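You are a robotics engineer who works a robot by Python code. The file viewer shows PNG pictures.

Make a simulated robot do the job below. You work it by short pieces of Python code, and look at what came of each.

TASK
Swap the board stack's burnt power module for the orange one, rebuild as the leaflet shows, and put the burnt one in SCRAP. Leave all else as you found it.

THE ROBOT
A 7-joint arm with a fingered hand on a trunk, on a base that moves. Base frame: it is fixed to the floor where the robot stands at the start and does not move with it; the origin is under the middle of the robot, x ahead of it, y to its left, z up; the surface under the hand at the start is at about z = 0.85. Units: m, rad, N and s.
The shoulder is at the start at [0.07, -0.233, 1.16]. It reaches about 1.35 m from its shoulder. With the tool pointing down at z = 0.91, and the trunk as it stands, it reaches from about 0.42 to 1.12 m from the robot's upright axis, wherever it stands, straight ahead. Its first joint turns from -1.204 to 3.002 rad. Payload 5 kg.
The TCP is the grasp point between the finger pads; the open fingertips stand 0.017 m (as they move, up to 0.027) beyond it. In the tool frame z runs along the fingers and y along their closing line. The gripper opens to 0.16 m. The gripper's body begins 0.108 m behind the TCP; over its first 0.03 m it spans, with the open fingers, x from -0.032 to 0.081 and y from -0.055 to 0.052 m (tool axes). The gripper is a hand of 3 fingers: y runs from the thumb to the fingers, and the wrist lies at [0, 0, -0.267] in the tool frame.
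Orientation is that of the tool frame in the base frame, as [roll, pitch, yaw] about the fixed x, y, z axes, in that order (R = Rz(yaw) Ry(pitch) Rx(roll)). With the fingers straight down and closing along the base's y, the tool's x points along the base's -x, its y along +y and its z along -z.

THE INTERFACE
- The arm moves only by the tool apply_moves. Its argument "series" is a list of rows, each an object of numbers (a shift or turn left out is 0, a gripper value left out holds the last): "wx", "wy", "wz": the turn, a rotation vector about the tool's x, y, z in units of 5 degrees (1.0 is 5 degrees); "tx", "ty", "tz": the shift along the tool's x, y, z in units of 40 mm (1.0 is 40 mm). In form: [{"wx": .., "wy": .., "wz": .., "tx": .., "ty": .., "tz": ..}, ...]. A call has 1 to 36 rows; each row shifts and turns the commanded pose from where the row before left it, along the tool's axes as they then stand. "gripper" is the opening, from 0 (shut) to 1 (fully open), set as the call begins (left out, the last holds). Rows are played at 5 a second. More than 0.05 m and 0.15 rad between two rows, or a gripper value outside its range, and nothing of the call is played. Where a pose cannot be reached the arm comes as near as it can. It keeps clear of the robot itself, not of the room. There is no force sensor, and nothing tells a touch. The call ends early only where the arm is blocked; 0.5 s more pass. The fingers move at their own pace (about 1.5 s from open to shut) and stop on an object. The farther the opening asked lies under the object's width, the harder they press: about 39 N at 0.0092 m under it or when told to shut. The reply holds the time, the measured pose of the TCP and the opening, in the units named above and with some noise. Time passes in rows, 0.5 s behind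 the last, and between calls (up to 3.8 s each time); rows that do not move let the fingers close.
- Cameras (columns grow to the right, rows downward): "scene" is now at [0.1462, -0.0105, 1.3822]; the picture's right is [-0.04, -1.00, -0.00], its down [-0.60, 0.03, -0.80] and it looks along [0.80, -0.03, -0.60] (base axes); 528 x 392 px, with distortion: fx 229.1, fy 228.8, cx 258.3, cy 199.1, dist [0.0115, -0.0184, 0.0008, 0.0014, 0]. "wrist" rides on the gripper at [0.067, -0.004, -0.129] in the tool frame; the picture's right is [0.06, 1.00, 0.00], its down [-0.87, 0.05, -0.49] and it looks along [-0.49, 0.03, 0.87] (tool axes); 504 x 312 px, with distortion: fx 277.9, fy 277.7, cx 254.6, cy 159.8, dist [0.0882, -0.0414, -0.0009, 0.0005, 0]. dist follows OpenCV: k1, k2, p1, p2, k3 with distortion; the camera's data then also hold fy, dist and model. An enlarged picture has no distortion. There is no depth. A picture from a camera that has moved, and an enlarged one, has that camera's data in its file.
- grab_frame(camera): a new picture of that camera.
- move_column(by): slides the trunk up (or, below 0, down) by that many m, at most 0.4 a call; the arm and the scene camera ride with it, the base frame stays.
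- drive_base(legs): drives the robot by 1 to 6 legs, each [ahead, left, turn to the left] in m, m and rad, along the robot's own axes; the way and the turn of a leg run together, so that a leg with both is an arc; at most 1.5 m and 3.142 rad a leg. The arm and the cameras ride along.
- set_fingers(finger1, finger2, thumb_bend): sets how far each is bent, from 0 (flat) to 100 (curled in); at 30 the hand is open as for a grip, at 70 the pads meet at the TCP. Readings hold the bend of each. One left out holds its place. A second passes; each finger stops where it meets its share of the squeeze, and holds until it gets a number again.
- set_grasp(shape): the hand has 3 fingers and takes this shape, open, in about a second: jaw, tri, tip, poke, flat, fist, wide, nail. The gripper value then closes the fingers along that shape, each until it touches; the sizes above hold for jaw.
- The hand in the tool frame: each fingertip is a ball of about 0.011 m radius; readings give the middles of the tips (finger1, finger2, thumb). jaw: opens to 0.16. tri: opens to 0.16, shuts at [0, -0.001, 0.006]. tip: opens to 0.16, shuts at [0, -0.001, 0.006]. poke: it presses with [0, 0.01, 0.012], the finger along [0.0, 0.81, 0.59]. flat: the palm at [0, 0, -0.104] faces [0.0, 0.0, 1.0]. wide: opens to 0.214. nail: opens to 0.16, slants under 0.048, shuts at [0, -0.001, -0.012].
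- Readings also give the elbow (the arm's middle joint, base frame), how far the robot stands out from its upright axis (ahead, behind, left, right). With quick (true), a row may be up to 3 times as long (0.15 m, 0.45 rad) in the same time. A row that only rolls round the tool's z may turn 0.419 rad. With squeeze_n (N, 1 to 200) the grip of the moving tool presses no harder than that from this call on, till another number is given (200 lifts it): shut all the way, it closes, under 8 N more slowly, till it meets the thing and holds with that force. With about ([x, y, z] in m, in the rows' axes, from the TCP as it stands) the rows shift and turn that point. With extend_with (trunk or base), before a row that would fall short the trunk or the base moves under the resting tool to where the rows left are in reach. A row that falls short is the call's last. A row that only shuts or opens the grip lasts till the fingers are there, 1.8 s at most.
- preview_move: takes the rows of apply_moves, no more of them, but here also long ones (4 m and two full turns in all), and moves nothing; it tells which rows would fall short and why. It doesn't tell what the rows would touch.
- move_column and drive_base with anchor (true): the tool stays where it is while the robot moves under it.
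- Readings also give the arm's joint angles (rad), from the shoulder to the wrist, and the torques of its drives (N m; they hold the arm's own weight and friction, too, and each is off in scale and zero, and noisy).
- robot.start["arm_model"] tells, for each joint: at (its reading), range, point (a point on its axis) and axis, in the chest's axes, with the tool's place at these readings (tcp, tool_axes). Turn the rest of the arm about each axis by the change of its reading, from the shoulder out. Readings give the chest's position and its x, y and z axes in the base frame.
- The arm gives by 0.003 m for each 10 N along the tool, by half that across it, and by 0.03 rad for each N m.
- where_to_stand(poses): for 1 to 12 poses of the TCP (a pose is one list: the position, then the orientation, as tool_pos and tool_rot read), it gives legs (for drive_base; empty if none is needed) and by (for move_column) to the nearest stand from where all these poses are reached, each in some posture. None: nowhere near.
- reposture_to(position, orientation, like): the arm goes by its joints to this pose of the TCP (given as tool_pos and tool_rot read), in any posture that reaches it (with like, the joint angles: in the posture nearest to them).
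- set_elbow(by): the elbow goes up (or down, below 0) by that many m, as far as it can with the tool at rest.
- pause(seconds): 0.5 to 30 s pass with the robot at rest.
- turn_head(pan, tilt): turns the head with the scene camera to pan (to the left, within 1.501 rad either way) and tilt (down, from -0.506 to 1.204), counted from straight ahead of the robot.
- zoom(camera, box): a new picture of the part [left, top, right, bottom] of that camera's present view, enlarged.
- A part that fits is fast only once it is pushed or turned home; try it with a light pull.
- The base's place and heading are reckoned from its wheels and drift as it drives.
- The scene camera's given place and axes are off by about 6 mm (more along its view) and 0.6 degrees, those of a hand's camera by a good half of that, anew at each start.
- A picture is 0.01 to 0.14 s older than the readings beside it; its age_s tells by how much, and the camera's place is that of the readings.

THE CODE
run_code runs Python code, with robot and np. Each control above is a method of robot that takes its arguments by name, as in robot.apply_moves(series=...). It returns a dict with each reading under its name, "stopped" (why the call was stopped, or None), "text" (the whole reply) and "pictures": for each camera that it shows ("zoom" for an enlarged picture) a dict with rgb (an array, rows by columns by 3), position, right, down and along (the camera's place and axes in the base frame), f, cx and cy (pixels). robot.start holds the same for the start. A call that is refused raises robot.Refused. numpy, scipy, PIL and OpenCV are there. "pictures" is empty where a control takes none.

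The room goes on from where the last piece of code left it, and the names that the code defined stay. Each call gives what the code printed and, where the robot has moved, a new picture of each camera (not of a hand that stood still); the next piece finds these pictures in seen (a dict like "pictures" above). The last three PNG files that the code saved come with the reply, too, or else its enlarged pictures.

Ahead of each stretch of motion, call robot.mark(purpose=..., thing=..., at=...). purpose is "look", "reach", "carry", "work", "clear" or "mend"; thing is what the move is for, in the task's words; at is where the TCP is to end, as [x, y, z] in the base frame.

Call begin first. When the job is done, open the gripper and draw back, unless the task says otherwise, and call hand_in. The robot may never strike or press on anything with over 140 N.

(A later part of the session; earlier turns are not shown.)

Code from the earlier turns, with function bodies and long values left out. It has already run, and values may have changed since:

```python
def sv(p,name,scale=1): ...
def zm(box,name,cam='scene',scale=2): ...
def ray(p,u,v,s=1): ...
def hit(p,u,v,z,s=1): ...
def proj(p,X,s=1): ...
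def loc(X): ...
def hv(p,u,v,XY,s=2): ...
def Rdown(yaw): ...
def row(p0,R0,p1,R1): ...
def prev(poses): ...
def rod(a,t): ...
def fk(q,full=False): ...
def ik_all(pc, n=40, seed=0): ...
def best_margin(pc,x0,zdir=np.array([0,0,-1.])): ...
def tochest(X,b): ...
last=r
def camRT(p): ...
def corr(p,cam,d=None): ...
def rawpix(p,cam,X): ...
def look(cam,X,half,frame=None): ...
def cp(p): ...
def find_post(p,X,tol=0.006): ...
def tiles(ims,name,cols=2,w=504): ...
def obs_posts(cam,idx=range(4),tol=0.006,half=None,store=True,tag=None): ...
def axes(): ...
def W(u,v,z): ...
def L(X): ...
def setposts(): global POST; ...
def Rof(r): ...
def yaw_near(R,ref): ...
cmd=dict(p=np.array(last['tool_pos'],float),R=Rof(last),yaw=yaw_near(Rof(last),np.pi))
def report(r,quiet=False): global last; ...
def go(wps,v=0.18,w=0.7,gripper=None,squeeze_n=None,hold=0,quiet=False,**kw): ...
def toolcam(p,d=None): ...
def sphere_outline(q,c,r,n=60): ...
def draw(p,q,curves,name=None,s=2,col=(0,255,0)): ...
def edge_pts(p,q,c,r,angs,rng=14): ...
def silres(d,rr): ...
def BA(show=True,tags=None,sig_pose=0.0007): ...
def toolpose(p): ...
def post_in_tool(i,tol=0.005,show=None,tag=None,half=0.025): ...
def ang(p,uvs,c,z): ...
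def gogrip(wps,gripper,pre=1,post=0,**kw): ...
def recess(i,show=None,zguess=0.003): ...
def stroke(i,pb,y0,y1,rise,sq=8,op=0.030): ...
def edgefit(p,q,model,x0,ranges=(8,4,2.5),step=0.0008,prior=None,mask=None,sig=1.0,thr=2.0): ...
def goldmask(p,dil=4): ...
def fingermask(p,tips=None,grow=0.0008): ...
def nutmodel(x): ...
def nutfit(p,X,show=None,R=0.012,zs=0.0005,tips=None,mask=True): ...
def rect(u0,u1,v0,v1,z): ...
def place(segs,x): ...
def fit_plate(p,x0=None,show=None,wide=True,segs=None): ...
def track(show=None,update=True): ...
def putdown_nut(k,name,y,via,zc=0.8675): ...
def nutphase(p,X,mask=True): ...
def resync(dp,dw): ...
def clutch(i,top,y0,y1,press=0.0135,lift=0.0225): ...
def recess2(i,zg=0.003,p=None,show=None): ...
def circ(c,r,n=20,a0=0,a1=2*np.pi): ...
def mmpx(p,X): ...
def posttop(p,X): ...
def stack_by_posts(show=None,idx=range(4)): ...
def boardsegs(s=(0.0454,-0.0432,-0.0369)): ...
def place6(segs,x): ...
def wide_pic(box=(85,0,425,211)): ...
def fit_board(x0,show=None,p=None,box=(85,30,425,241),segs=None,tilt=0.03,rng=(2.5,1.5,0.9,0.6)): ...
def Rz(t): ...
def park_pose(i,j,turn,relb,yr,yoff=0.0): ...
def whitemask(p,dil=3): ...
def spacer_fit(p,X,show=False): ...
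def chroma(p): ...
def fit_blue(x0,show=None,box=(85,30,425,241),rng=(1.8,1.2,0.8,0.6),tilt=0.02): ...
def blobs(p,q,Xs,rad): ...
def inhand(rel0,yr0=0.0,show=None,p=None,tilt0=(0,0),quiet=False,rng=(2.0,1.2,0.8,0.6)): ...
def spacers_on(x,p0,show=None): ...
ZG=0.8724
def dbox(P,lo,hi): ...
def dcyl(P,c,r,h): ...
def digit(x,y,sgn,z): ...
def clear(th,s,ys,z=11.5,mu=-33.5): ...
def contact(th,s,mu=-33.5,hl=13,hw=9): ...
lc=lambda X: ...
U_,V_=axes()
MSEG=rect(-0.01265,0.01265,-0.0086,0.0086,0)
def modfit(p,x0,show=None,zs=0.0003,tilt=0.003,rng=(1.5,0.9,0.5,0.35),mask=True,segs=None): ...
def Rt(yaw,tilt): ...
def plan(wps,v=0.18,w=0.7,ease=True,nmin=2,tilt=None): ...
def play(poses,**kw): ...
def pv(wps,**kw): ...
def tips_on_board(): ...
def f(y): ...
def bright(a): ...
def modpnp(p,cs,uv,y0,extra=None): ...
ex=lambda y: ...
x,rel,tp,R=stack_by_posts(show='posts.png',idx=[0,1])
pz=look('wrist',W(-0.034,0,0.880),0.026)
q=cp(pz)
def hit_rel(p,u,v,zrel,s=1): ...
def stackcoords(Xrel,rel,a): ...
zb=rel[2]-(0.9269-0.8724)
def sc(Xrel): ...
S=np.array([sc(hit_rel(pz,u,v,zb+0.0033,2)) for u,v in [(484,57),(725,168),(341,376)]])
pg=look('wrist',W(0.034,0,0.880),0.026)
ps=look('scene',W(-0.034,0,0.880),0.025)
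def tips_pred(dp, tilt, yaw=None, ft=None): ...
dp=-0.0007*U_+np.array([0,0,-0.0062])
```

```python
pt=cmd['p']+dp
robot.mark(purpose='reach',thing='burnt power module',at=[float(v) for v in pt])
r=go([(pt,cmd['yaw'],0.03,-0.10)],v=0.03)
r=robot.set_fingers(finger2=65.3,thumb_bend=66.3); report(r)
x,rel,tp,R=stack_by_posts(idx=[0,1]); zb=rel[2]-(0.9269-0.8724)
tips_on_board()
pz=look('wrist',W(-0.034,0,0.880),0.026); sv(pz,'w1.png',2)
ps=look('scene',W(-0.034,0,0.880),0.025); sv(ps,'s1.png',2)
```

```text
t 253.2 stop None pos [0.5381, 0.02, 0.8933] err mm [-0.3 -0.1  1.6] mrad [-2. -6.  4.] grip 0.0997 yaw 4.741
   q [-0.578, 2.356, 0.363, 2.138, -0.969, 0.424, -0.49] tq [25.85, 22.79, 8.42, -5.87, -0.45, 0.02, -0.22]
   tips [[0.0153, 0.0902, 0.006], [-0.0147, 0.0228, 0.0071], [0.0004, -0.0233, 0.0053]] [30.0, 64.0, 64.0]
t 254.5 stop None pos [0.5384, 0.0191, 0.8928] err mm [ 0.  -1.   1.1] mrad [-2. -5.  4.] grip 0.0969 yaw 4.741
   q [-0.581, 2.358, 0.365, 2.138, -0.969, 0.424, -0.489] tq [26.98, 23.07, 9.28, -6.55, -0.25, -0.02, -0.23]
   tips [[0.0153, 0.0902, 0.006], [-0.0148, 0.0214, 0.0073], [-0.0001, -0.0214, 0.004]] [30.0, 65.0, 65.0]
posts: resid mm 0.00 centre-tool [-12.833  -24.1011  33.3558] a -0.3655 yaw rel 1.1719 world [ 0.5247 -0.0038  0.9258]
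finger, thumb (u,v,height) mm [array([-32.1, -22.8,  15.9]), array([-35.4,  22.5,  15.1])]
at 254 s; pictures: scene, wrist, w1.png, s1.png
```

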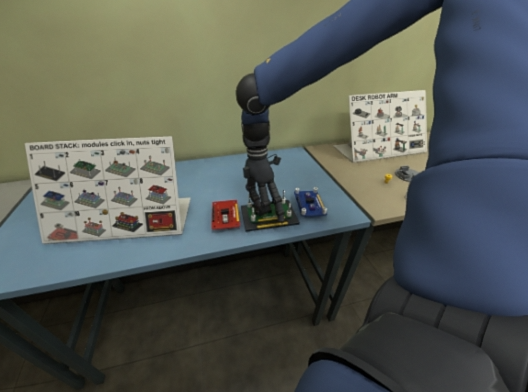

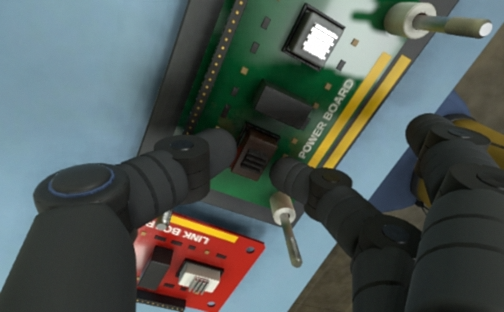

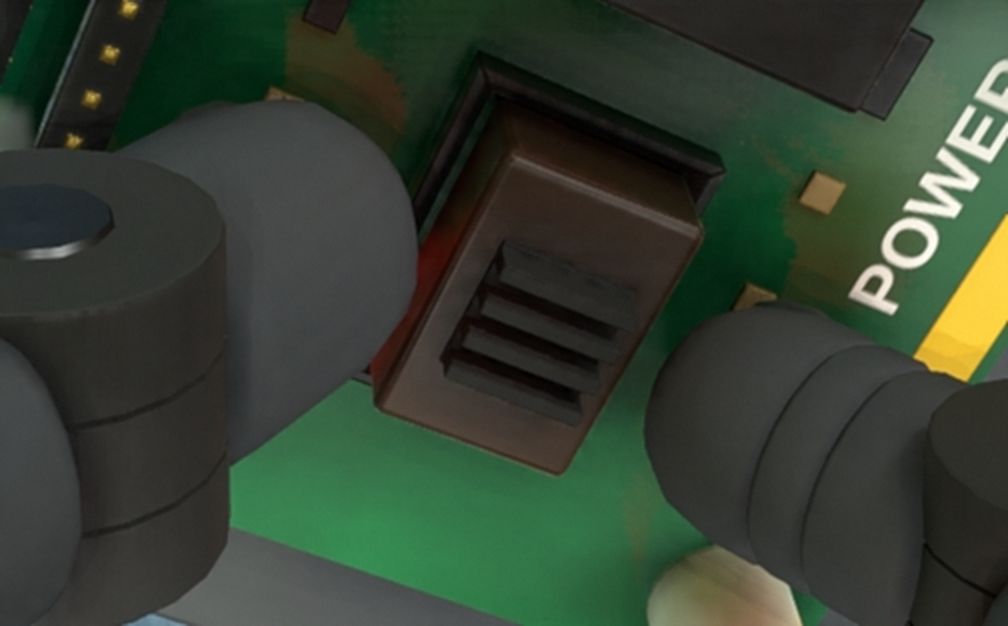

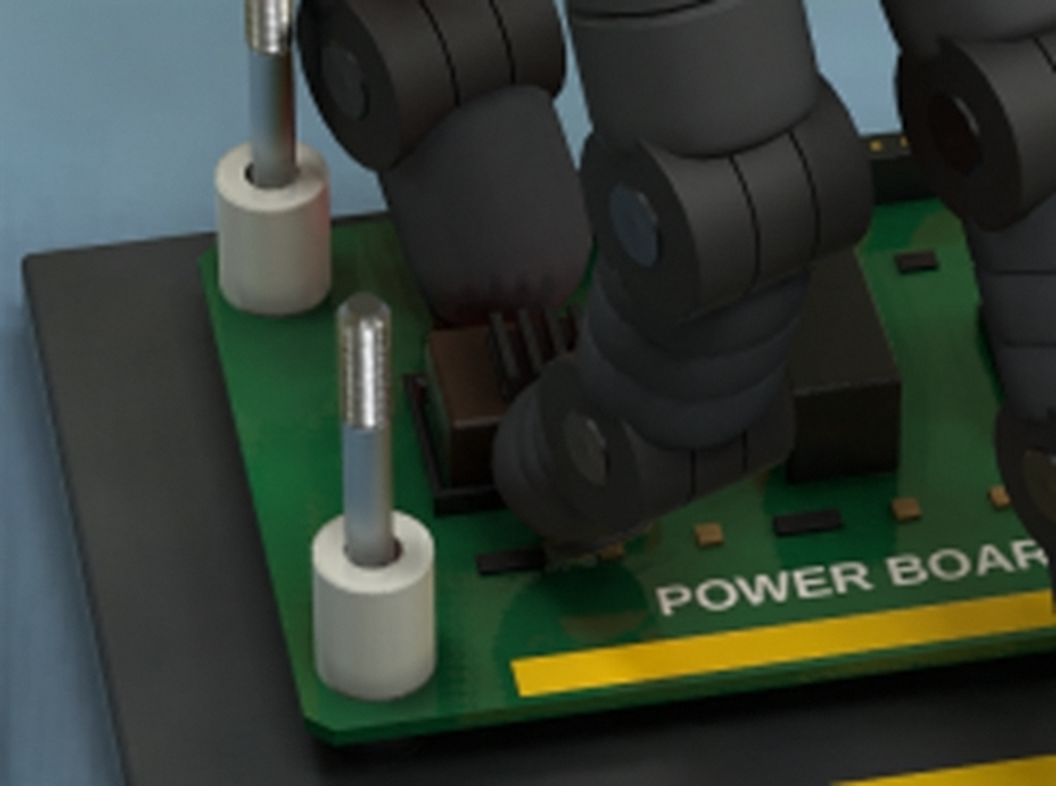

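```python
r=robot.set_fingers(finger2=67.6,thumb_bend=68.4); report(r)
x,rel,tp,R=stack_by_posts(idx=[0,1]); zb=rel[2]-(0.9269-0.8724)
tips_on_board()
pz=look('wrist',W(-0.034,0,0.880),0.026); sv(pz,'w1.png',2)
ps=look('scene',W(-0.034,0,0.880),0.025); sv(ps,'s1.png',2)
```

```text
t 255.8 stop None pos [0.5381, 0.0189, 0.8925] err mm [-0.3 -1.2  0.8] mrad [-1. -1.  2.] grip 0.0956 yaw 4.741
   q [-0.581, 2.358, 0.365, 2.138, -0.969, 0.424, -0.489] tq [27.03, 24.32, 9.88, -7.46, -0.23, -0.15, -0.23]
   tips [[0.0153, 0.0902, 0.006], [-0.015, 0.0132, 0.005], [0.0003, -0.0196, 0.0043]] [30.0, 68.0, 66.0]
posts: resid mm 0.00 centre-tool [-12.5301 -23.9286  33.5765] a -0.3655 yaw rel 1.1717 world [ 0.5248 -0.0038  0.926 ]
finger, thumb (u,v,height) mm [array([-35.3, -15.4,  17.2]), array([-34. ,  20.7,  14.7])]
at 256 s; pictures: scene, wrist, w1.png, s1.png
```

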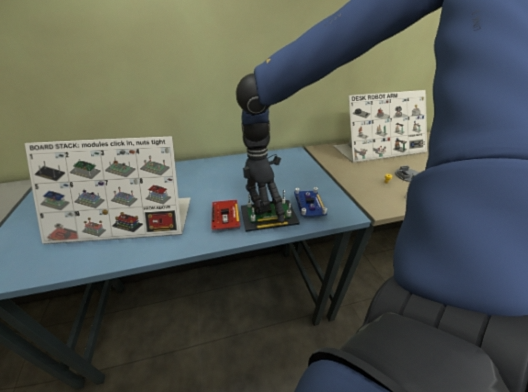

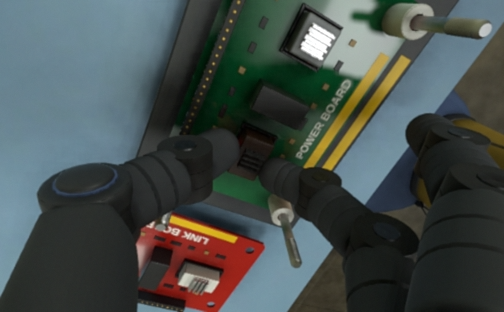

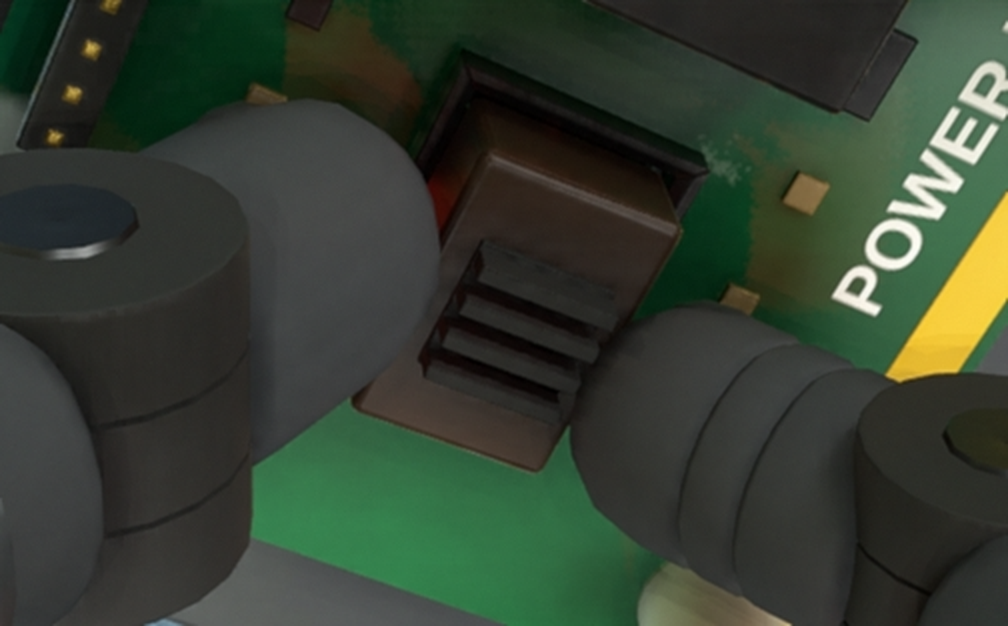

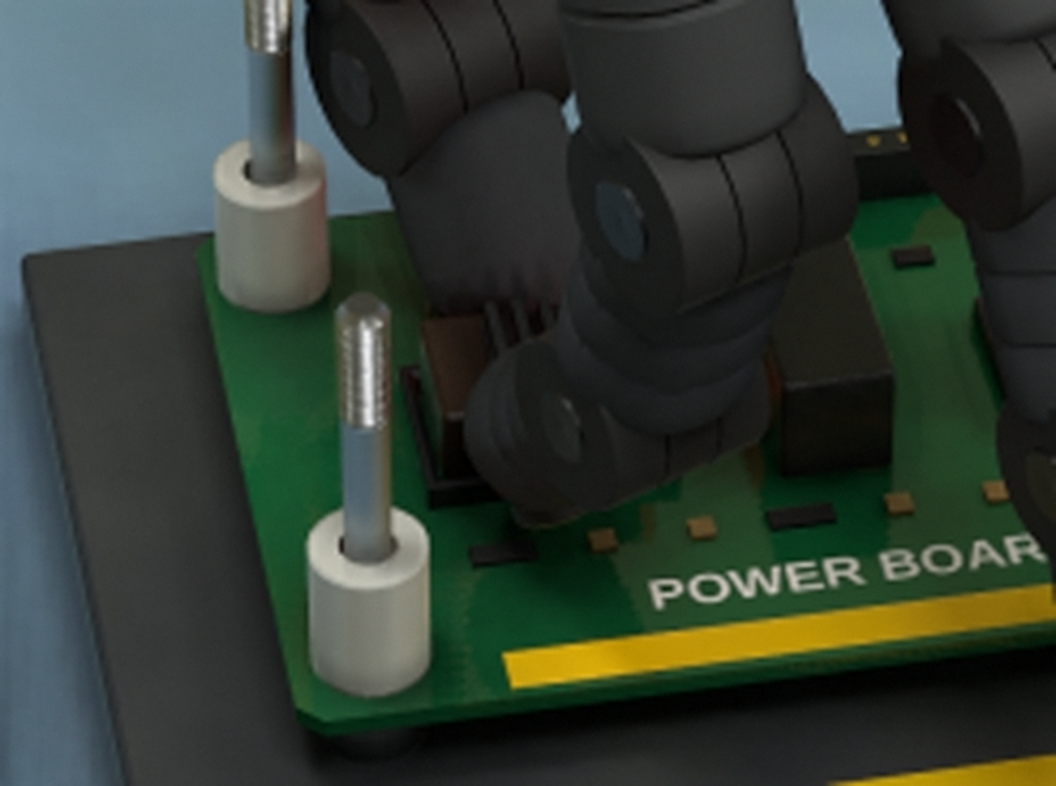

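```python
r=robot.set_fingers(thumb_bend=66.6); report(r)
pt=cmd['p']+np.array([0,0,0.005])
robot.mark(purpose='carry',thing='burnt power module',at=[float(v) for v in pt])
r=go([(pt,cmd['yaw'],0.02,cmd['tilt'])],v=0.02)
x,rel,tp,R=stack_by_posts(idx=[0,1]); zb=rel[2]-(0.9269-0.8724)
tips_on_board()
pz=look('wrist',W(-0.034,0,0.885),0.026); sv(pz,'w1.png',2)
ps=look('scene',W(-0.034,0,0.880),0.025); sv(ps,'s1.png',2)
```

```text
t 257.1 stop None pos [0.5401, 0.0198, 0.8927] err mm [ 1.7 -0.3  1. ] mrad [-3. -8.  1.] grip 0.0943 yaw 4.741
   q [-0.578, 2.358, 0.365, 2.138, -0.969, 0.421, -0.489] tq [24.08, 22.76, 7.62, -4.64, -0.55, 0.48, -0.2]
   tips [[0.0153, 0.0902, 0.006], [-0.0152, 0.0176, 0.0065], [-0.0003, -0.0182, 0.0067]] [30.0, 67.0, 68.0]
t 258.2 stop None pos [0.5376, 0.0196, 0.8977] err mm [-0.8 -0.5  1. ] mrad [-3. -3.  3.] grip 0.0974 yaw 4.741
   q [-0.572, 2.358, 0.365, 2.14, -0.972, 0.431, -0.489] tq [26.79, 24.54, 10.27, -6.88, -0.4, 0.12, -0.22]
   tips [[0.0153, 0.0902, 0.006], [-0.0152, 0.018, 0.0067], [0.0, -0.0209, 0.005]] [30.0, 66.0, 66.0]
posts: resid mm 0.00 centre-tool [-12.3524 -23.6034  28.8471] a -0.3669 yaw rel 1.1705 world [ 0.5244 -0.0033  0.927 ]
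finger, thumb (u,v,height) mm [array([-33.2, -20. ,  20.7]), array([-34.4,  21.7,  18.6])]
at 258 s; pictures: scene, wrist, w1.png, s1.png
```

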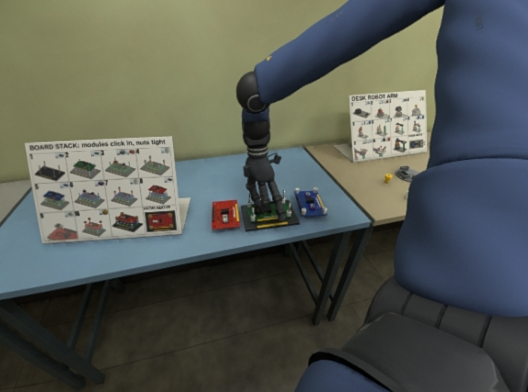

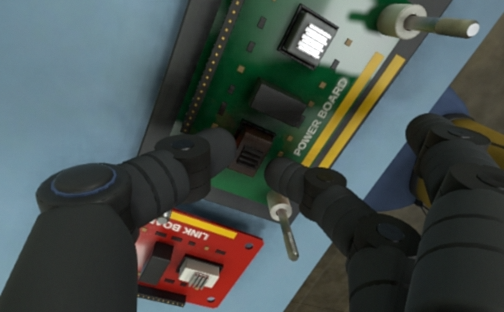

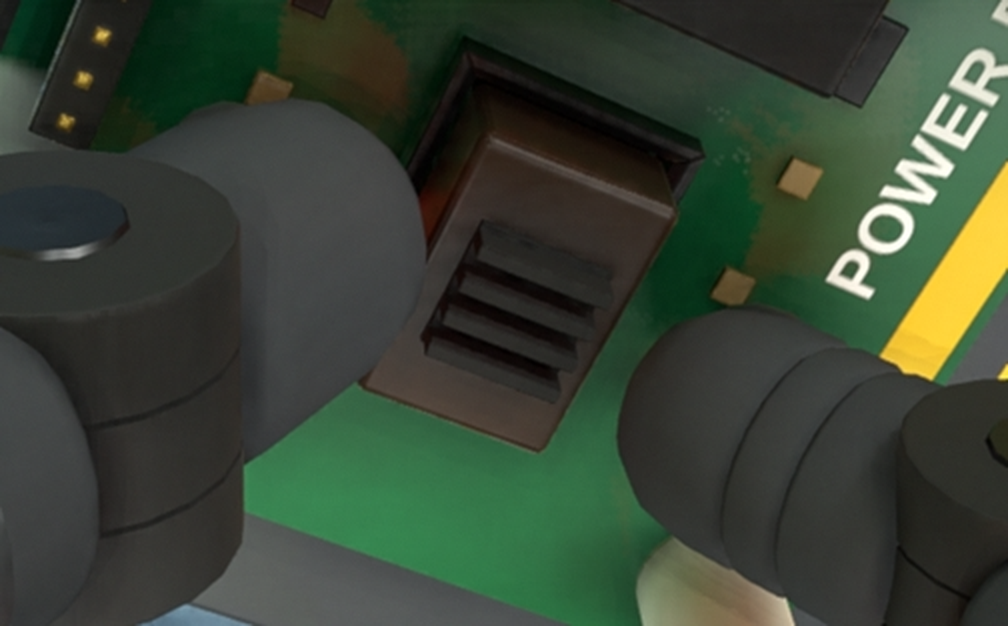

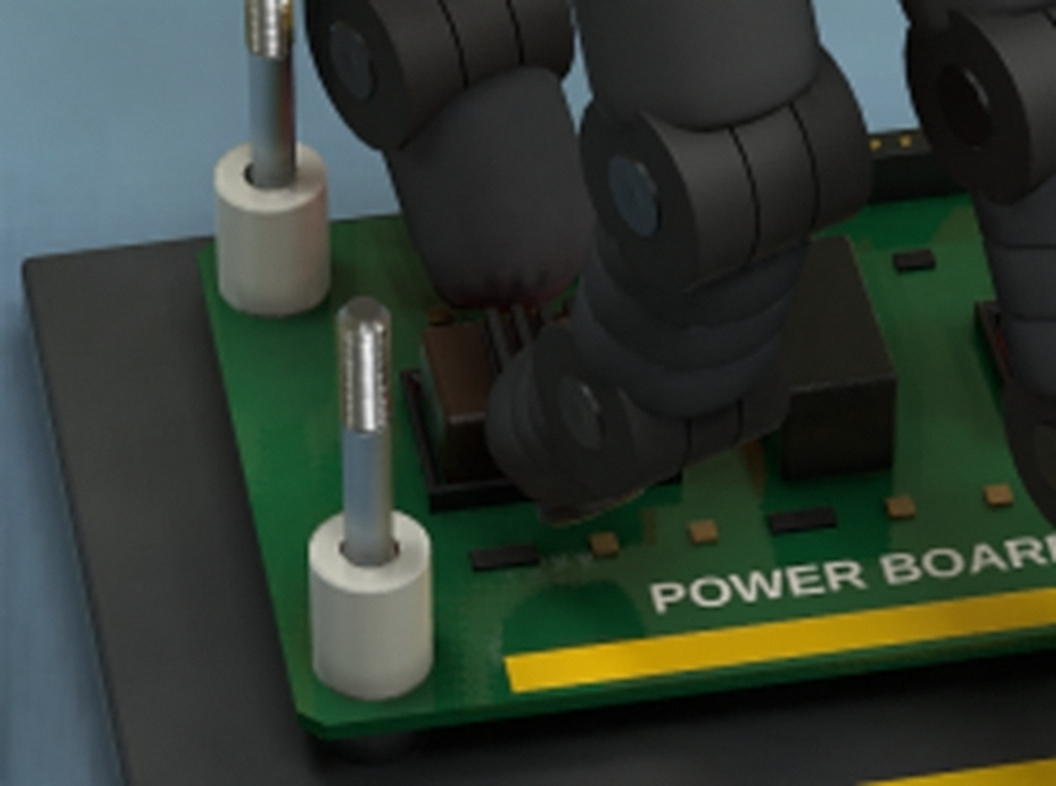

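```python
def modcorners(pz,uv,hs=(0.0103,0.0123,0.0143),s=2):
    for h in hs:
        P=np.array([sc(hit_rel(pz,u,v,zb+h,s)) for u,v in uv])
        print(h,P.round(1).tolist(),P.mean(0).round(1),np.linalg.norm(P-np.roll(P,1,0),axis=1).round(1))
modcorners(pz,[(490,136),(677,212),(546,454),(360,386)])
S=np.array([sc(hit_rel(pz,u,v,zb+0.0033,2)) for u,v in [(465,38),(705,155)]]);print(S.round(1))
for tl in (-0.05,-0.04):
  dp=np.array([0,0,-0.0054])
  print(tl,tips_pred(dp,tl), tips_pred(dp,tl,ft=[[0,0,0],[-0.0152,0.0145,0.006],[0,-0.0209,0.005]]))
```

```text
0.0103 [[-21.8, 8.3, 10.3], [-21.6, -8.8, 10.3], [-47.2, -9.5, 10.3], [-47.3, 8.3, 10.3]] [-34.5  -0.4  10.3] [25.5 17.1 25.6 17.8]
0.0123 [[-21.1, 8.8, 12.3], [-20.8, -8.1, 12.3], [-46.1, -8.7, 12.3], [-46.2, 8.8, 12.3]] [-33.6   0.2  12.3] [25.2 16.9 25.3 17.6]
0.0143 [[-20.3, 9.3, 14.3], [-20.1, -7.4, 14.3], [-45.0, -8.0, 14.3], [-45.1, 9.3, 14.3]] [-32.6   0.8  14.3] [24.8 16.7 24.9 17.3]
[[-17.4  12.2   3.3]
 [-18.4 -11.1   3.3]]
-0.05 [array([-33.4, -19.8,  14.5]), array([-34.5,  22. ,  14.2])] [array([-34.8, -16.5,  15. ]), array([-34.5,  22. ,  14.2])]
-0.04 [array([-33.4, -19.7,  14.3]), array([-34.5,  22.1,  14.4])] [array([-34.8, -16.5,  14.8]), array([-34.5,  22.1,  14.4])]
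at 258 s; pictures: none, as the robot has not moved
```

```python
dp=np.array([0,0,-0.0055])-0.0009*V_+0.0006*U_
pt=cmd['p']+dp
robot.mark(purpose='mend',thing='burnt power module',at=[float(v) for v in pt])
r=go([(pt,cmd['yaw'],0.03,-0.04)],v=0.03,squeeze_n=8)
r=robot.set_fingers(finger2=70); report(r)
r=robot.pause(seconds=0.5); report(r)
x,rel,tp,R=stack_by_posts(idx=[0,1]); zb=rel[2]-(0.9269-0.8724)
tips_on_board()
pz=look('wrist',W(-0.034,0,0.883),0.026); sv(pz,'w1.png',2)
ps=look('scene',W(-0.034,0,0.880),0.025); sv(ps,'s1.png',2)
```

```text
t 259.3 stop None pos [0.5375, 0.0193, 0.8933] err mm [ 0.2 -0.6  2.1] mrad [ 0. -3.  4.] grip 0.0966 yaw 4.741
   q [-0.557, 2.332, 0.358, 2.176, -0.956, 0.358, -0.473] tq [25.4, 24.99, 9.97, -6.19, -0.29, 0.03, -0.2]
   tips [[0.0153, 0.0902, 0.006], [-0.0147, 0.0166, 0.0067], [0.0001, -0.0198, 0.0055]] [30.0, 67.0, 66.0]
t 260.6 stop None pos [0.5352, 0.019, 0.8924] err mm [-2.1 -0.9  1.2] mrad [ 0. -2.  4.] grip 0.0978 yaw 4.741
   q [-0.557, 2.332, 0.358, 2.176, -0.956, 0.36, -0.473] tq [25.83, 25.38, 10.5, -8.2, 0.04, -0.57, -0.21]
   tips [[0.0153, 0.0902, 0.006], [-0.0158, 0.0142, 0.0069], [-0.0003, -0.0201, 0.0045]] [30.0, 69.0, 64.0]
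t 261.1 stop None pos [0.5384, 0.0197, 0.8921] err mm [ 1.1 -0.2  0.9] mrad [ 0. -2.  4.] grip 0.0973 yaw 4.741
   q [-0.557, 2.332, 0.358, 2.175, -0.956, 0.36, -0.473] tq [25.46, 24.33, 9.55, -6.98, 0.06, -0.49, -0.16]
   tips [[0.0153, 0.0902, 0.006], [-0.0148, 0.0129, 0.0079], [0.0001, -0.0213, 0.0049]] [30.0, 68.0, 66.0]
posts: resid mm 0.00 centre-tool [-11.5276 -23.4459  33.3993] a -0.3687 yaw rel 1.1690 world [ 0.5253 -0.0034  0.9274]
finger, thumb (u,v,height) mm [array([-34.5, -15.6,  13.7]), array([-34.2,  21.7,  15.4])]
at 261 s; pictures: scene, wrist, w1.png, s1.png
```

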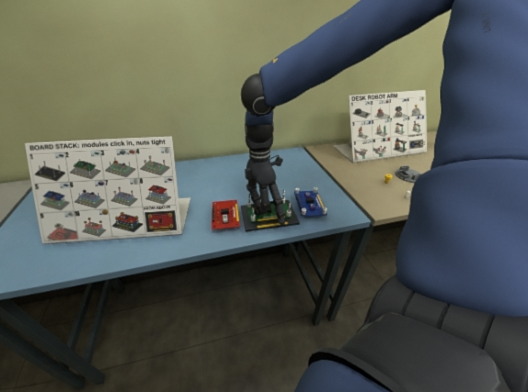

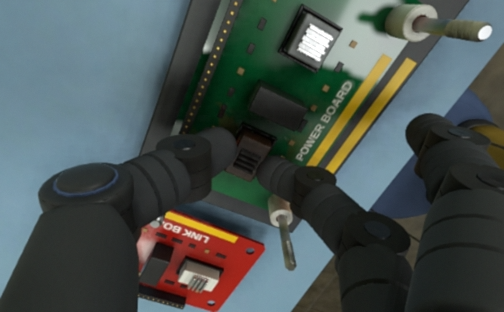

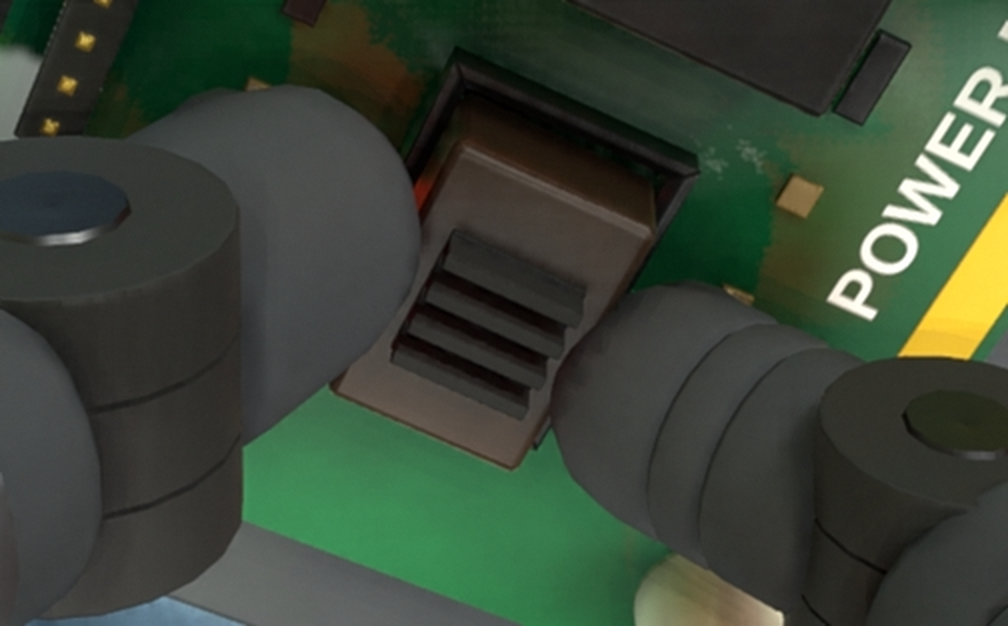

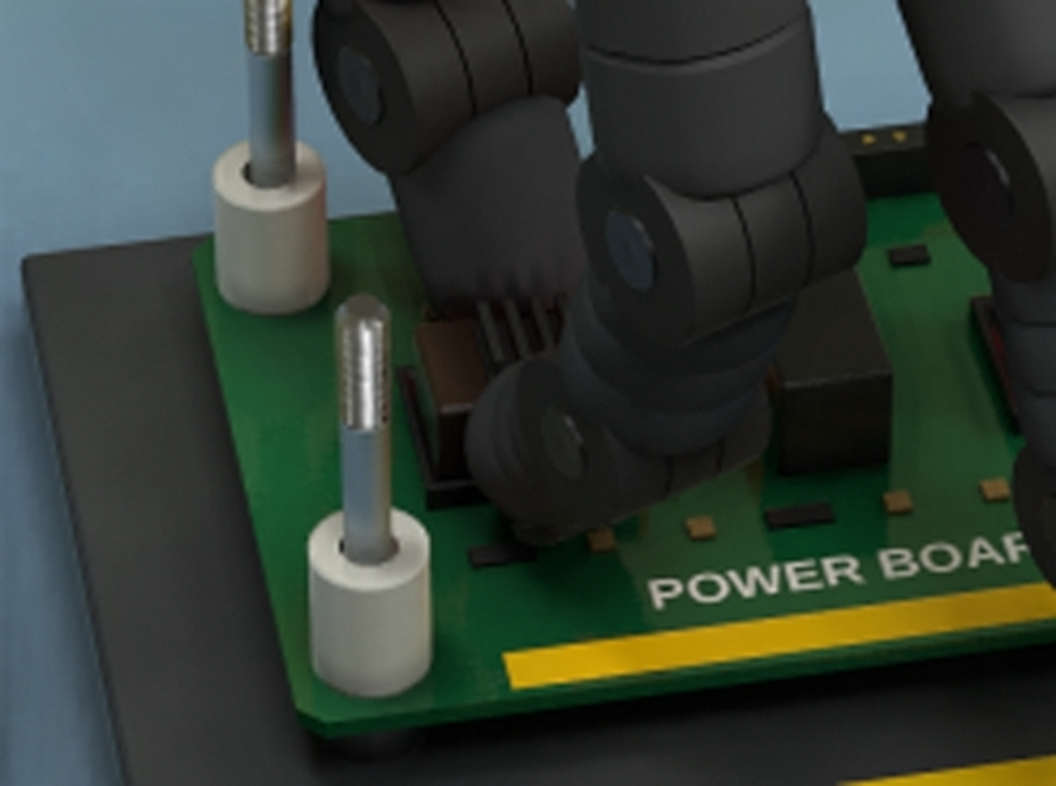

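```python
pt=cmd['p']+np.array([0,0,0.007])-0.0005*V_
robot.mark(purpose='carry',thing='burnt power module',at=[float(v) for v in pt])
r=go([(pt,cmd['yaw'],0.015,cmd['tilt'])],v=0.015)
x,rel,tp,R=stack_by_posts(idx=[0,1]); zb=rel[2]-(0.9269-0.8724)
tips_on_board()
pz=look('wrist',W(-0.034,0,0.889),0.026); sv(pz,'w1.png',2)
ps=look('scene',W(-0.034,0,0.884),0.025); sv(ps,'s1.png',2)
```

```text
t 262.4 stop None pos [0.5376, 0.0199, 0.8994] err mm [ 0.7 -0.2  1.2] mrad [ 0. -2.  4.] grip 0.0965 yaw 4.741
   q [-0.543, 2.334, 0.358, 2.176, -0.963, 0.37, -0.473] tq [25.97, 25.38, 9.89, -7.18, -0.28, -0.12, -0.25]
   tips [[0.0153, 0.0902, 0.006], [-0.014, 0.0099, 0.0066], [0.0009, -0.0199, 0.0037]] [30.0, 71.0, 65.0]
posts: resid mm 0.00 centre-tool [-10.8889 -23.6014  26.915 ] a -0.3684 yaw rel 1.1700 world [ 0.5258 -0.0028  0.9278]
finger, thumb (u,v,height) mm [array([-34.8, -13.2,  21.4]), array([-32.8,  20.2,  23.1])]
at 262 s; pictures: scene, wrist, w1.png, s1.png
```

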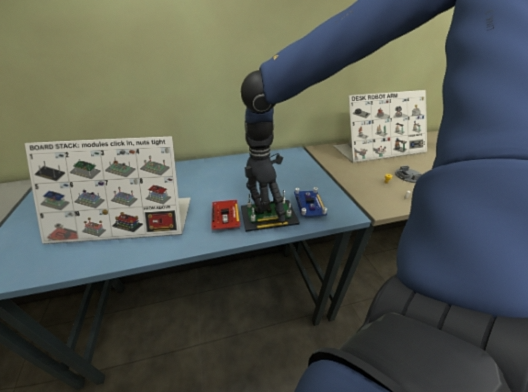

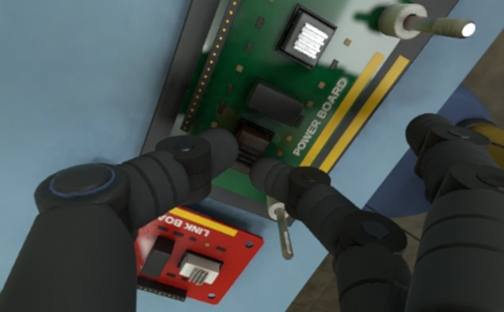

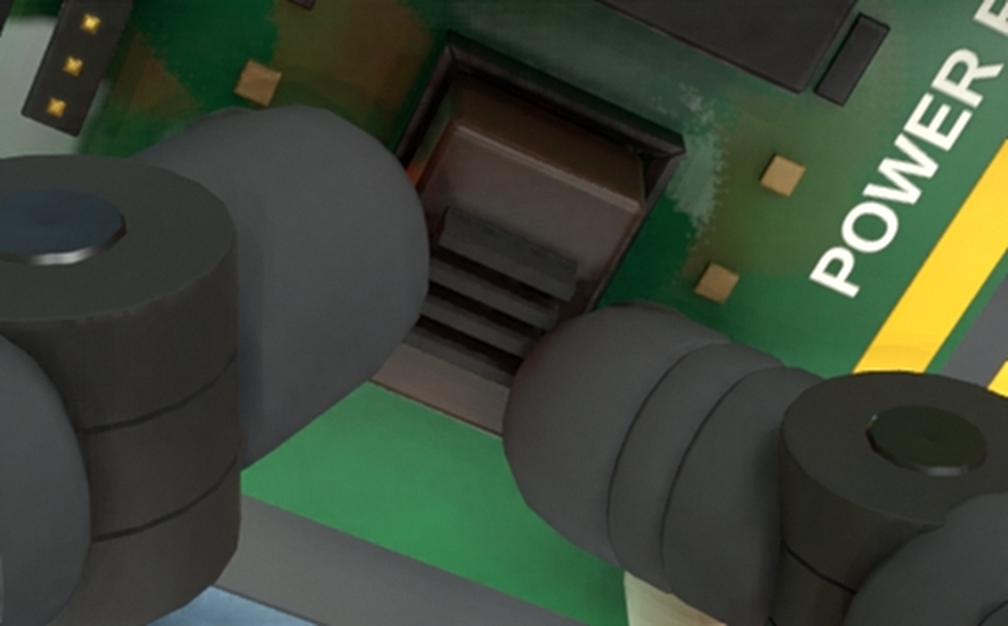

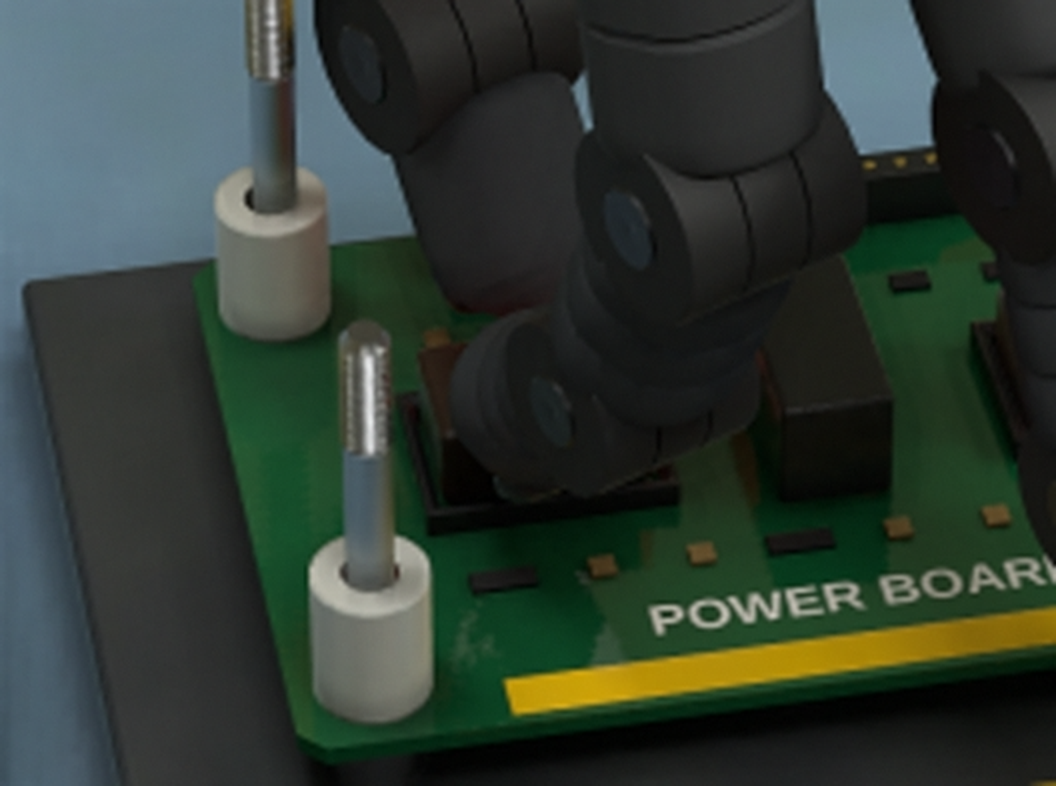

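```python
robot.mark(purpose='mend',thing='burnt power module',at=[float(v) for v in cmd['p']-np.array([0,0,0.0075])])
r=robot.set_fingers(finger2=65.5); report(r)
x,rel,tp,R=stack_by_posts(idx=[0,1]); zb=rel[2]-(0.9269-0.8724)
tips_on_board()
pz=look('wrist',W(-0.034,0,0.884),0.026); sv(pz,'w1.png',2)
```

```text
t 263.7 stop None pos [0.5376, 0.0199, 0.8993] err mm [ 0.7 -0.2  1.1] mrad [ 0. -2.  4.] grip 0.0962 yaw 4.741
   q [-0.543, 2.334, 0.358, 2.176, -0.962, 0.37, -0.473] tq [25.83, 24.95, 9.85, -6.93, -0.19, 0.07, -0.2]
   tips [[0.0153, 0.0902, 0.006], [-0.0154, 0.0201, 0.0053], [0.0004, -0.0198, 0.0054]] [30.0, 66.0, 66.0]
posts: resid mm 0.00 centre-tool [-10.9177 -23.5595  26.9759] a -0.3684 yaw rel 1.1700 world [ 0.5258 -0.0029  0.9277]
finger, thumb (u,v,height) mm [array([-32.1, -23. ,  23. ]), array([-33.2,  19.9,  21.3])]
at 264 s; pictures: scene, wrist, w1.png
```

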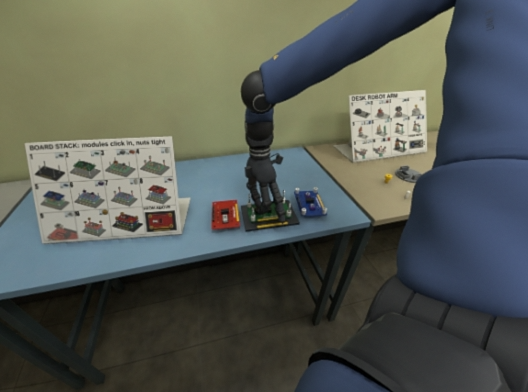

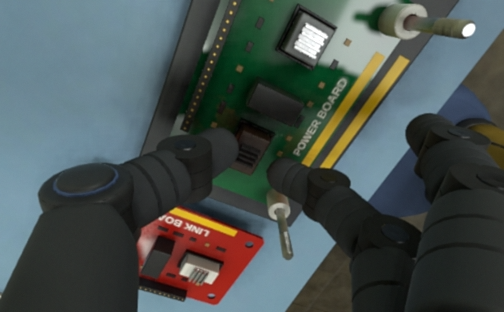

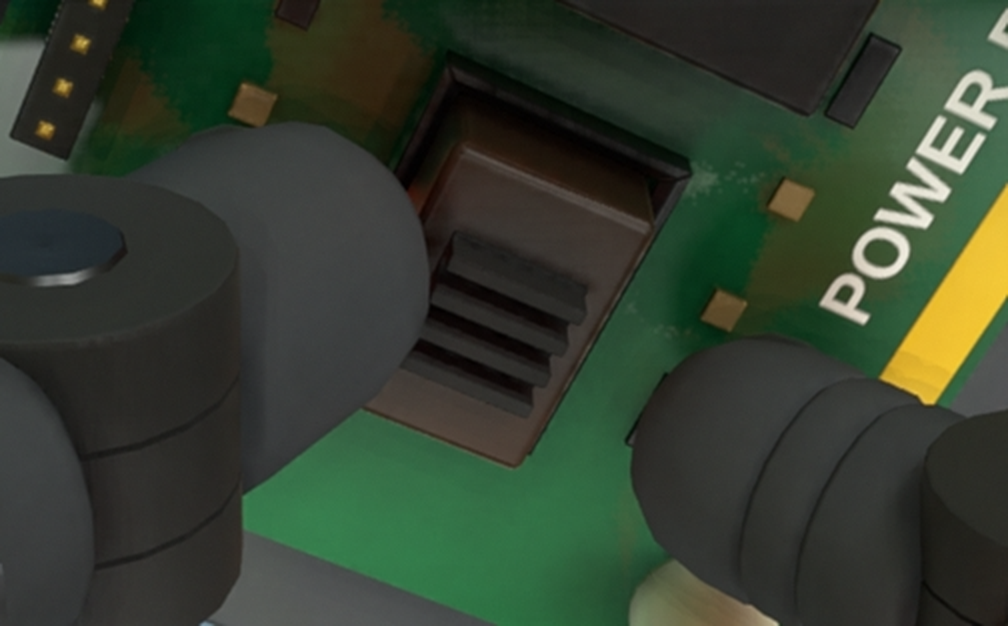

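```python
pz=look('wrist',W(-0.034,0,0.880),0.020); sv(bright(pz) if False else pz,'w1.png',2)
import cv2
im=cv2.imread('w1.png'); cv2.imwrite('w1.png',np.clip((im/255.)**0.6*255*1.2,0,255).astype(np.uint8))
```

```text
at 264 s; pictures: w1.png
```

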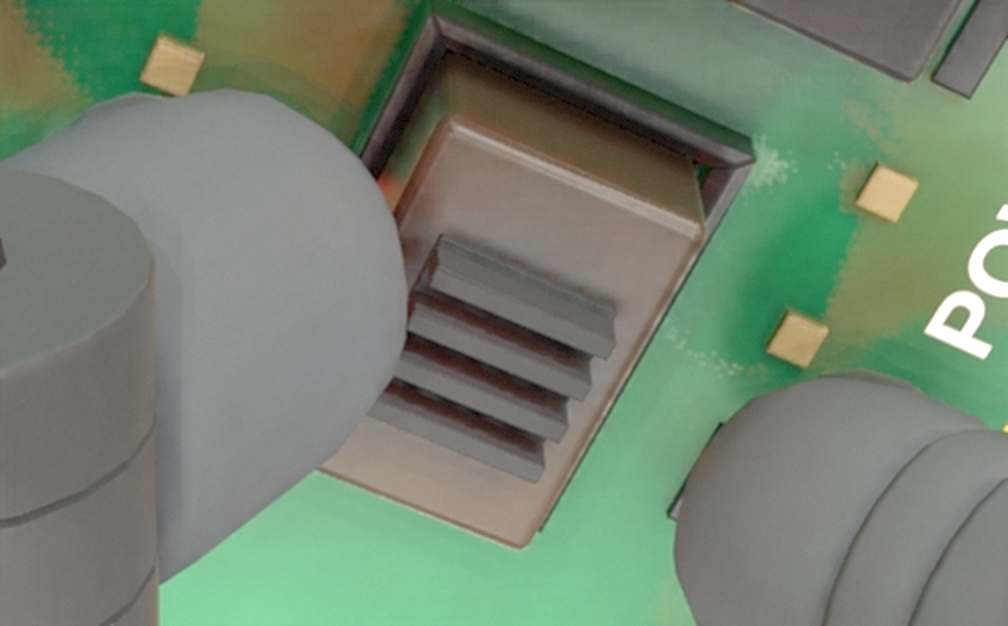

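```python
modcorners(pz,[(450,115),(708,228),(526,553)],hs=(0.0103,0.0113,0.0123))
S=np.array([sc(hit_rel(pz,u,v,zb+0.0033,2)) for u,v in [(433,12),(755,160),(543,531)]]);print(S.round(1),((S[0]+S[2])/2).round(1))
FT=[[0,0,0],[-0.015,0.0200,0.0060],[0,-0.0203,0.005]]
for dv in (0.001,0.0015):
    dp=np.array([0,0,-0.0075])+dv*V_
    print(tips_pred(dp,-0.04,ft=FT), tips_pred(dp,-0.04,ft=[[0,0,0],[-0.015,0.0145,0.006],[0,-0.0168,0.005]]))
```

```text
0.0103 [[-21.7, 9.3, 10.3], [-21.6, -8.2, 10.3], [-47.7, -8.6, 10.3]] [-30.3  -2.5  10.3] [31.5 17.5 26. ]
0.0113 [[-21.3, 9.5, 11.3], [-21.3, -7.9, 11.3], [-47.1, -8.3, 11.3]] [-29.9  -2.2  11.3] [31.3 17.4 25.8]
0.0123 [[-21.0, 9.7, 12.3], [-20.9, -7.6, 12.3], [-46.5, -7.9, 12.3]] [-29.5  -1.9  12.3] [31.1 17.3 25.7]
[[-18.7  11.9   3.3]
 [-18.8 -10.8   3.3]
 [-49.5 -11.    3.3]] [-34.1   0.4   3.3]
[array([-31.9, -21.8,  14.8]), array([-33.7,  21.2,  14.2])] [array([-34. , -16.7,  14.6]), array([-32.3,  18. ,  14.4])]
[array([-31.9, -21.3,  14.8]), array([-33.7,  21.7,  14.2])] [array([-34. , -16.2,  14.6]), array([-32.3,  18.5,  14.4])]
at 264 s; pictures: none, as the robot has not moved
```

```python
dp=np.array([0,0,-0.0077])+0.0013*V_-0.0005*U_
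pt=cmd['p']+dp
r=go([(pt,cmd['yaw'],0.03,-0.04)],v=0.03,squeeze_n=9)
r=robot.set_fingers(finger2=71,thumb_bend=68.5); report(r)
r=robot.pause(seconds=0.5); report(r)
x,rel,tp,R=stack_by_posts(idx=[0,1]); zb=rel[2]-(0.9269-0.8724)
tips_on_board()
def svb(p,name,s=2,g=0.65):
    im=p['rgb'].astype(float)/255
    im=np.clip(im**g*1.1,0,1)*255
    im=cv2.resize(im.astype(np.uint8),None,fx=s,fy=s,interpolation=cv2.INTER_CUBIC)
    cv2.imwrite(name,im[:,:,::-1])
pz=look('wrist',W(-0.034,0,0.883),0.024); svb(pz,'w1.png',2)
ps=look('scene',W(-0.034,0,0.880),0.025); svb(ps,'s1.png',2)
```

```text
t 264.8 stop None pos [0.5394, 0.0196, 0.8921] err mm [ 1.1 -0.5  1.6] mrad [ 0. -3.  4.] grip 0.0959 yaw 4.741
   q [-0.559, 2.334, 0.358, 2.173, -0.955, 0.36, -0.475] tq [25.51, 24.23, 9.31, -6.31, -0.25, -0.15, -0.24]
   tips [[0.0153, 0.0902, 0.006], [-0.0144, 0.0211, 0.0062], [0.0004, -0.0198, 0.0054]] [30.0, 65.0, 66.0]
t 266.1 stop None pos [0.539, 0.0197, 0.8919] err mm [ 0.7 -0.4  1.4] mrad [ 0. -2.  4.] grip 0.0927 yaw 4.741
   q [-0.559, 2.334, 0.358, 2.173, -0.955, 0.36, -0.475] tq [26.0, 24.99, 9.25, -7.17, -0.18, -0.16, -0.25]
   tips [[0.0153, 0.0902, 0.006], [-0.0146, 0.0173, 0.0077], [0.0007, -0.0161, 0.0037]] [30.0, 66.0, 67.0]
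t 266.6 stop None pos [0.5391, 0.0196, 0.8924] err mm [ 0.8 -0.5  1.9] mrad [ 0. -2.  4.] grip 0.0927 yaw 4.741
   q [-0.559, 2.334, 0.358, 2.173, -0.955, 0.36, -0.475] tq [25.54, 24.77, 9.49, -6.68, -0.06, -0.24, -0.2]
   tips [[0.0153, 0.0902, 0.006], [-0.0146, 0.0173, 0.0077], [0.0001, -0.0157, 0.0056]] [30.0, 66.0, 68.0]
posts: resid mm 0.00 centre-tool [-12.7667 -23.2094  33.9112] a -0.3696 yaw rel 1.1692 world [ 0.5243 -0.0031  0.9266]
finger, thumb (u,v,height) mm [array([-32.8, -18.4,  13.6]), array([-32.2,  17.8,  14.4])]
at 267 s; pictures: scene, wrist, w1.png, s1.png
```

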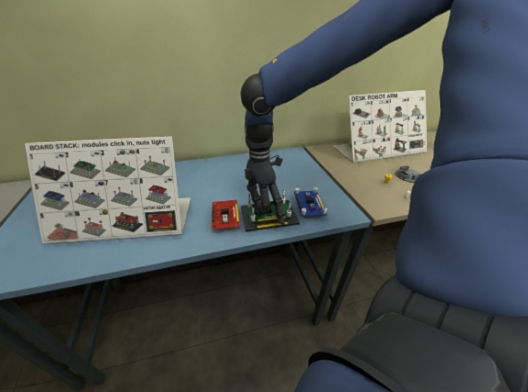

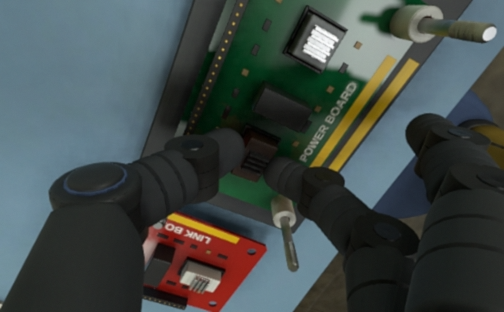

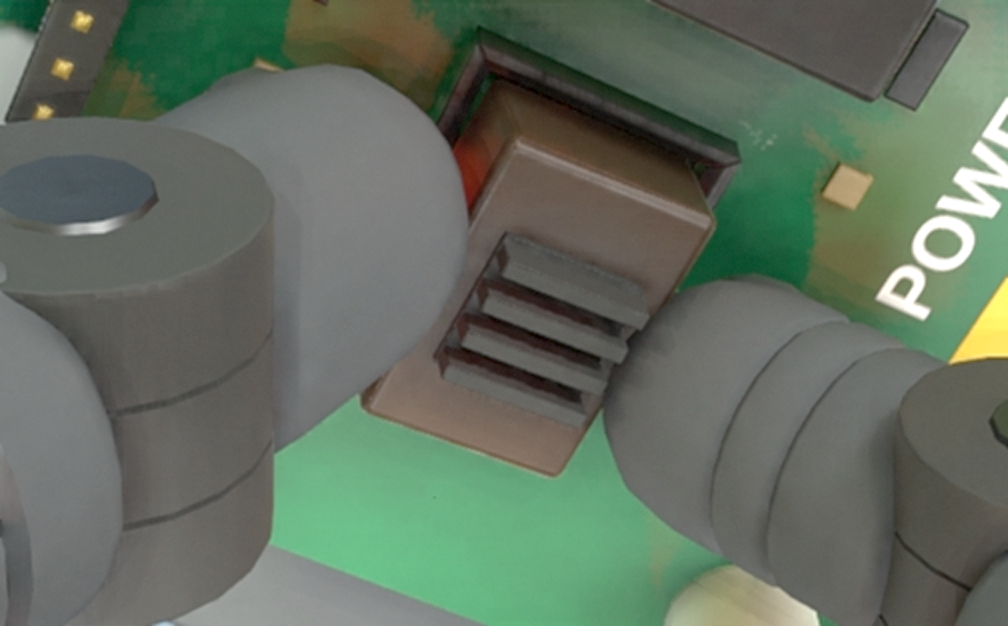

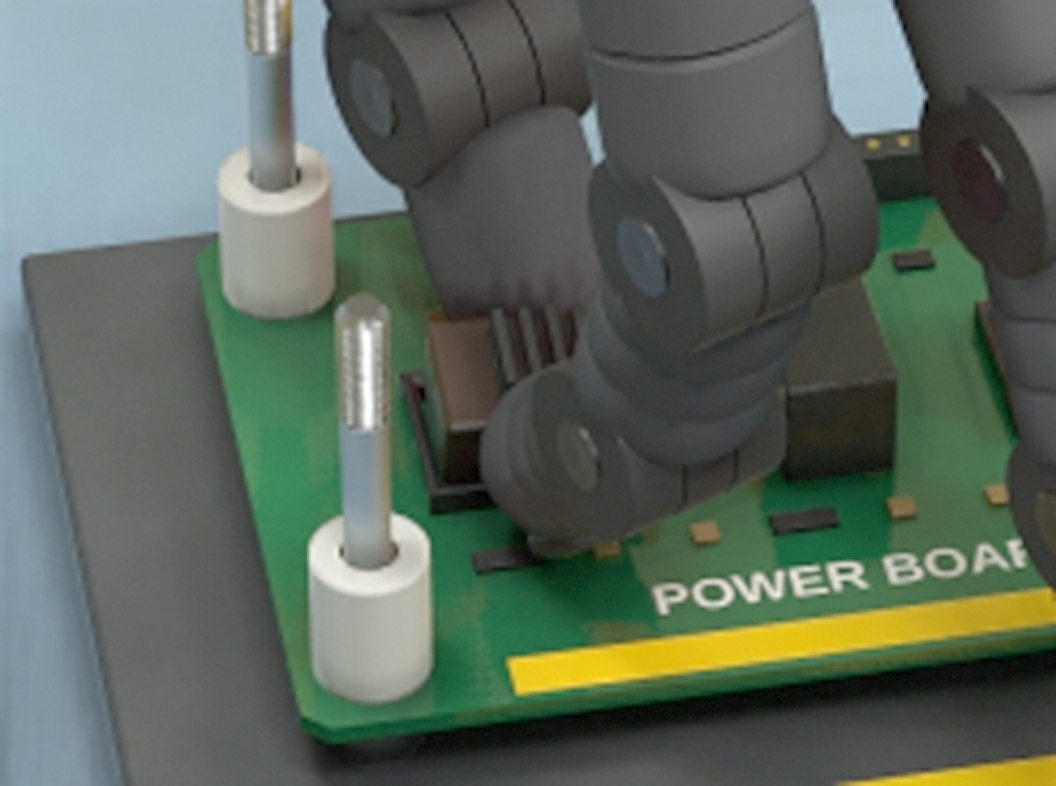

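```python
pt=cmd['p']+np.array([0,0,0.007])
robot.mark(purpose='carry',thing='burnt power module',at=[float(v) for v in pt])
r=go([(pt,cmd['yaw'],0.015,cmd['tilt'])],v=0.015)
x,rel,tp,R=stack_by_posts(idx=[0,1]); zb=rel[2]-(0.9269-0.8724)
tips_on_board()
pz=look('wrist',W(-0.034,0,0.889),0.026); svb(pz,'w1.png',2)
ps=look('scene',W(-0.034,0,0.884),0.025); svb(ps,'s1.png',2)
```

```text
t 267.9 stop None pos [0.538, 0.0206, 0.8957] err mm [-0.3  0.5 -1.8] mrad [ 0. -2.  4.] grip 0.0934 yaw 4.741
   q [-0.548, 2.335, 0.358, 2.173, -0.96, 0.368, -0.473] tq [26.95, 24.6, 9.75, -7.11, -0.38, 0.06, -0.25]
   tips [[0.0153, 0.0902, 0.006], [-0.0146, 0.0173, 0.0077], [0.0, -0.0169, 0.0047]] [30.0, 67.0, 68.0]
posts: resid mm 0.00 centre-tool [-12.6922 -23.8556  28.8132] a -0.3707 yaw rel 1.1692 world [ 0.5239 -0.0032  0.9259]
finger, thumb (u,v,height) mm [array([-33.4, -18.6,  18.6]), array([-33.3,  18.6,  20.3])]
at 268 s; pictures: scene, wrist, w1.png, s1.png
```

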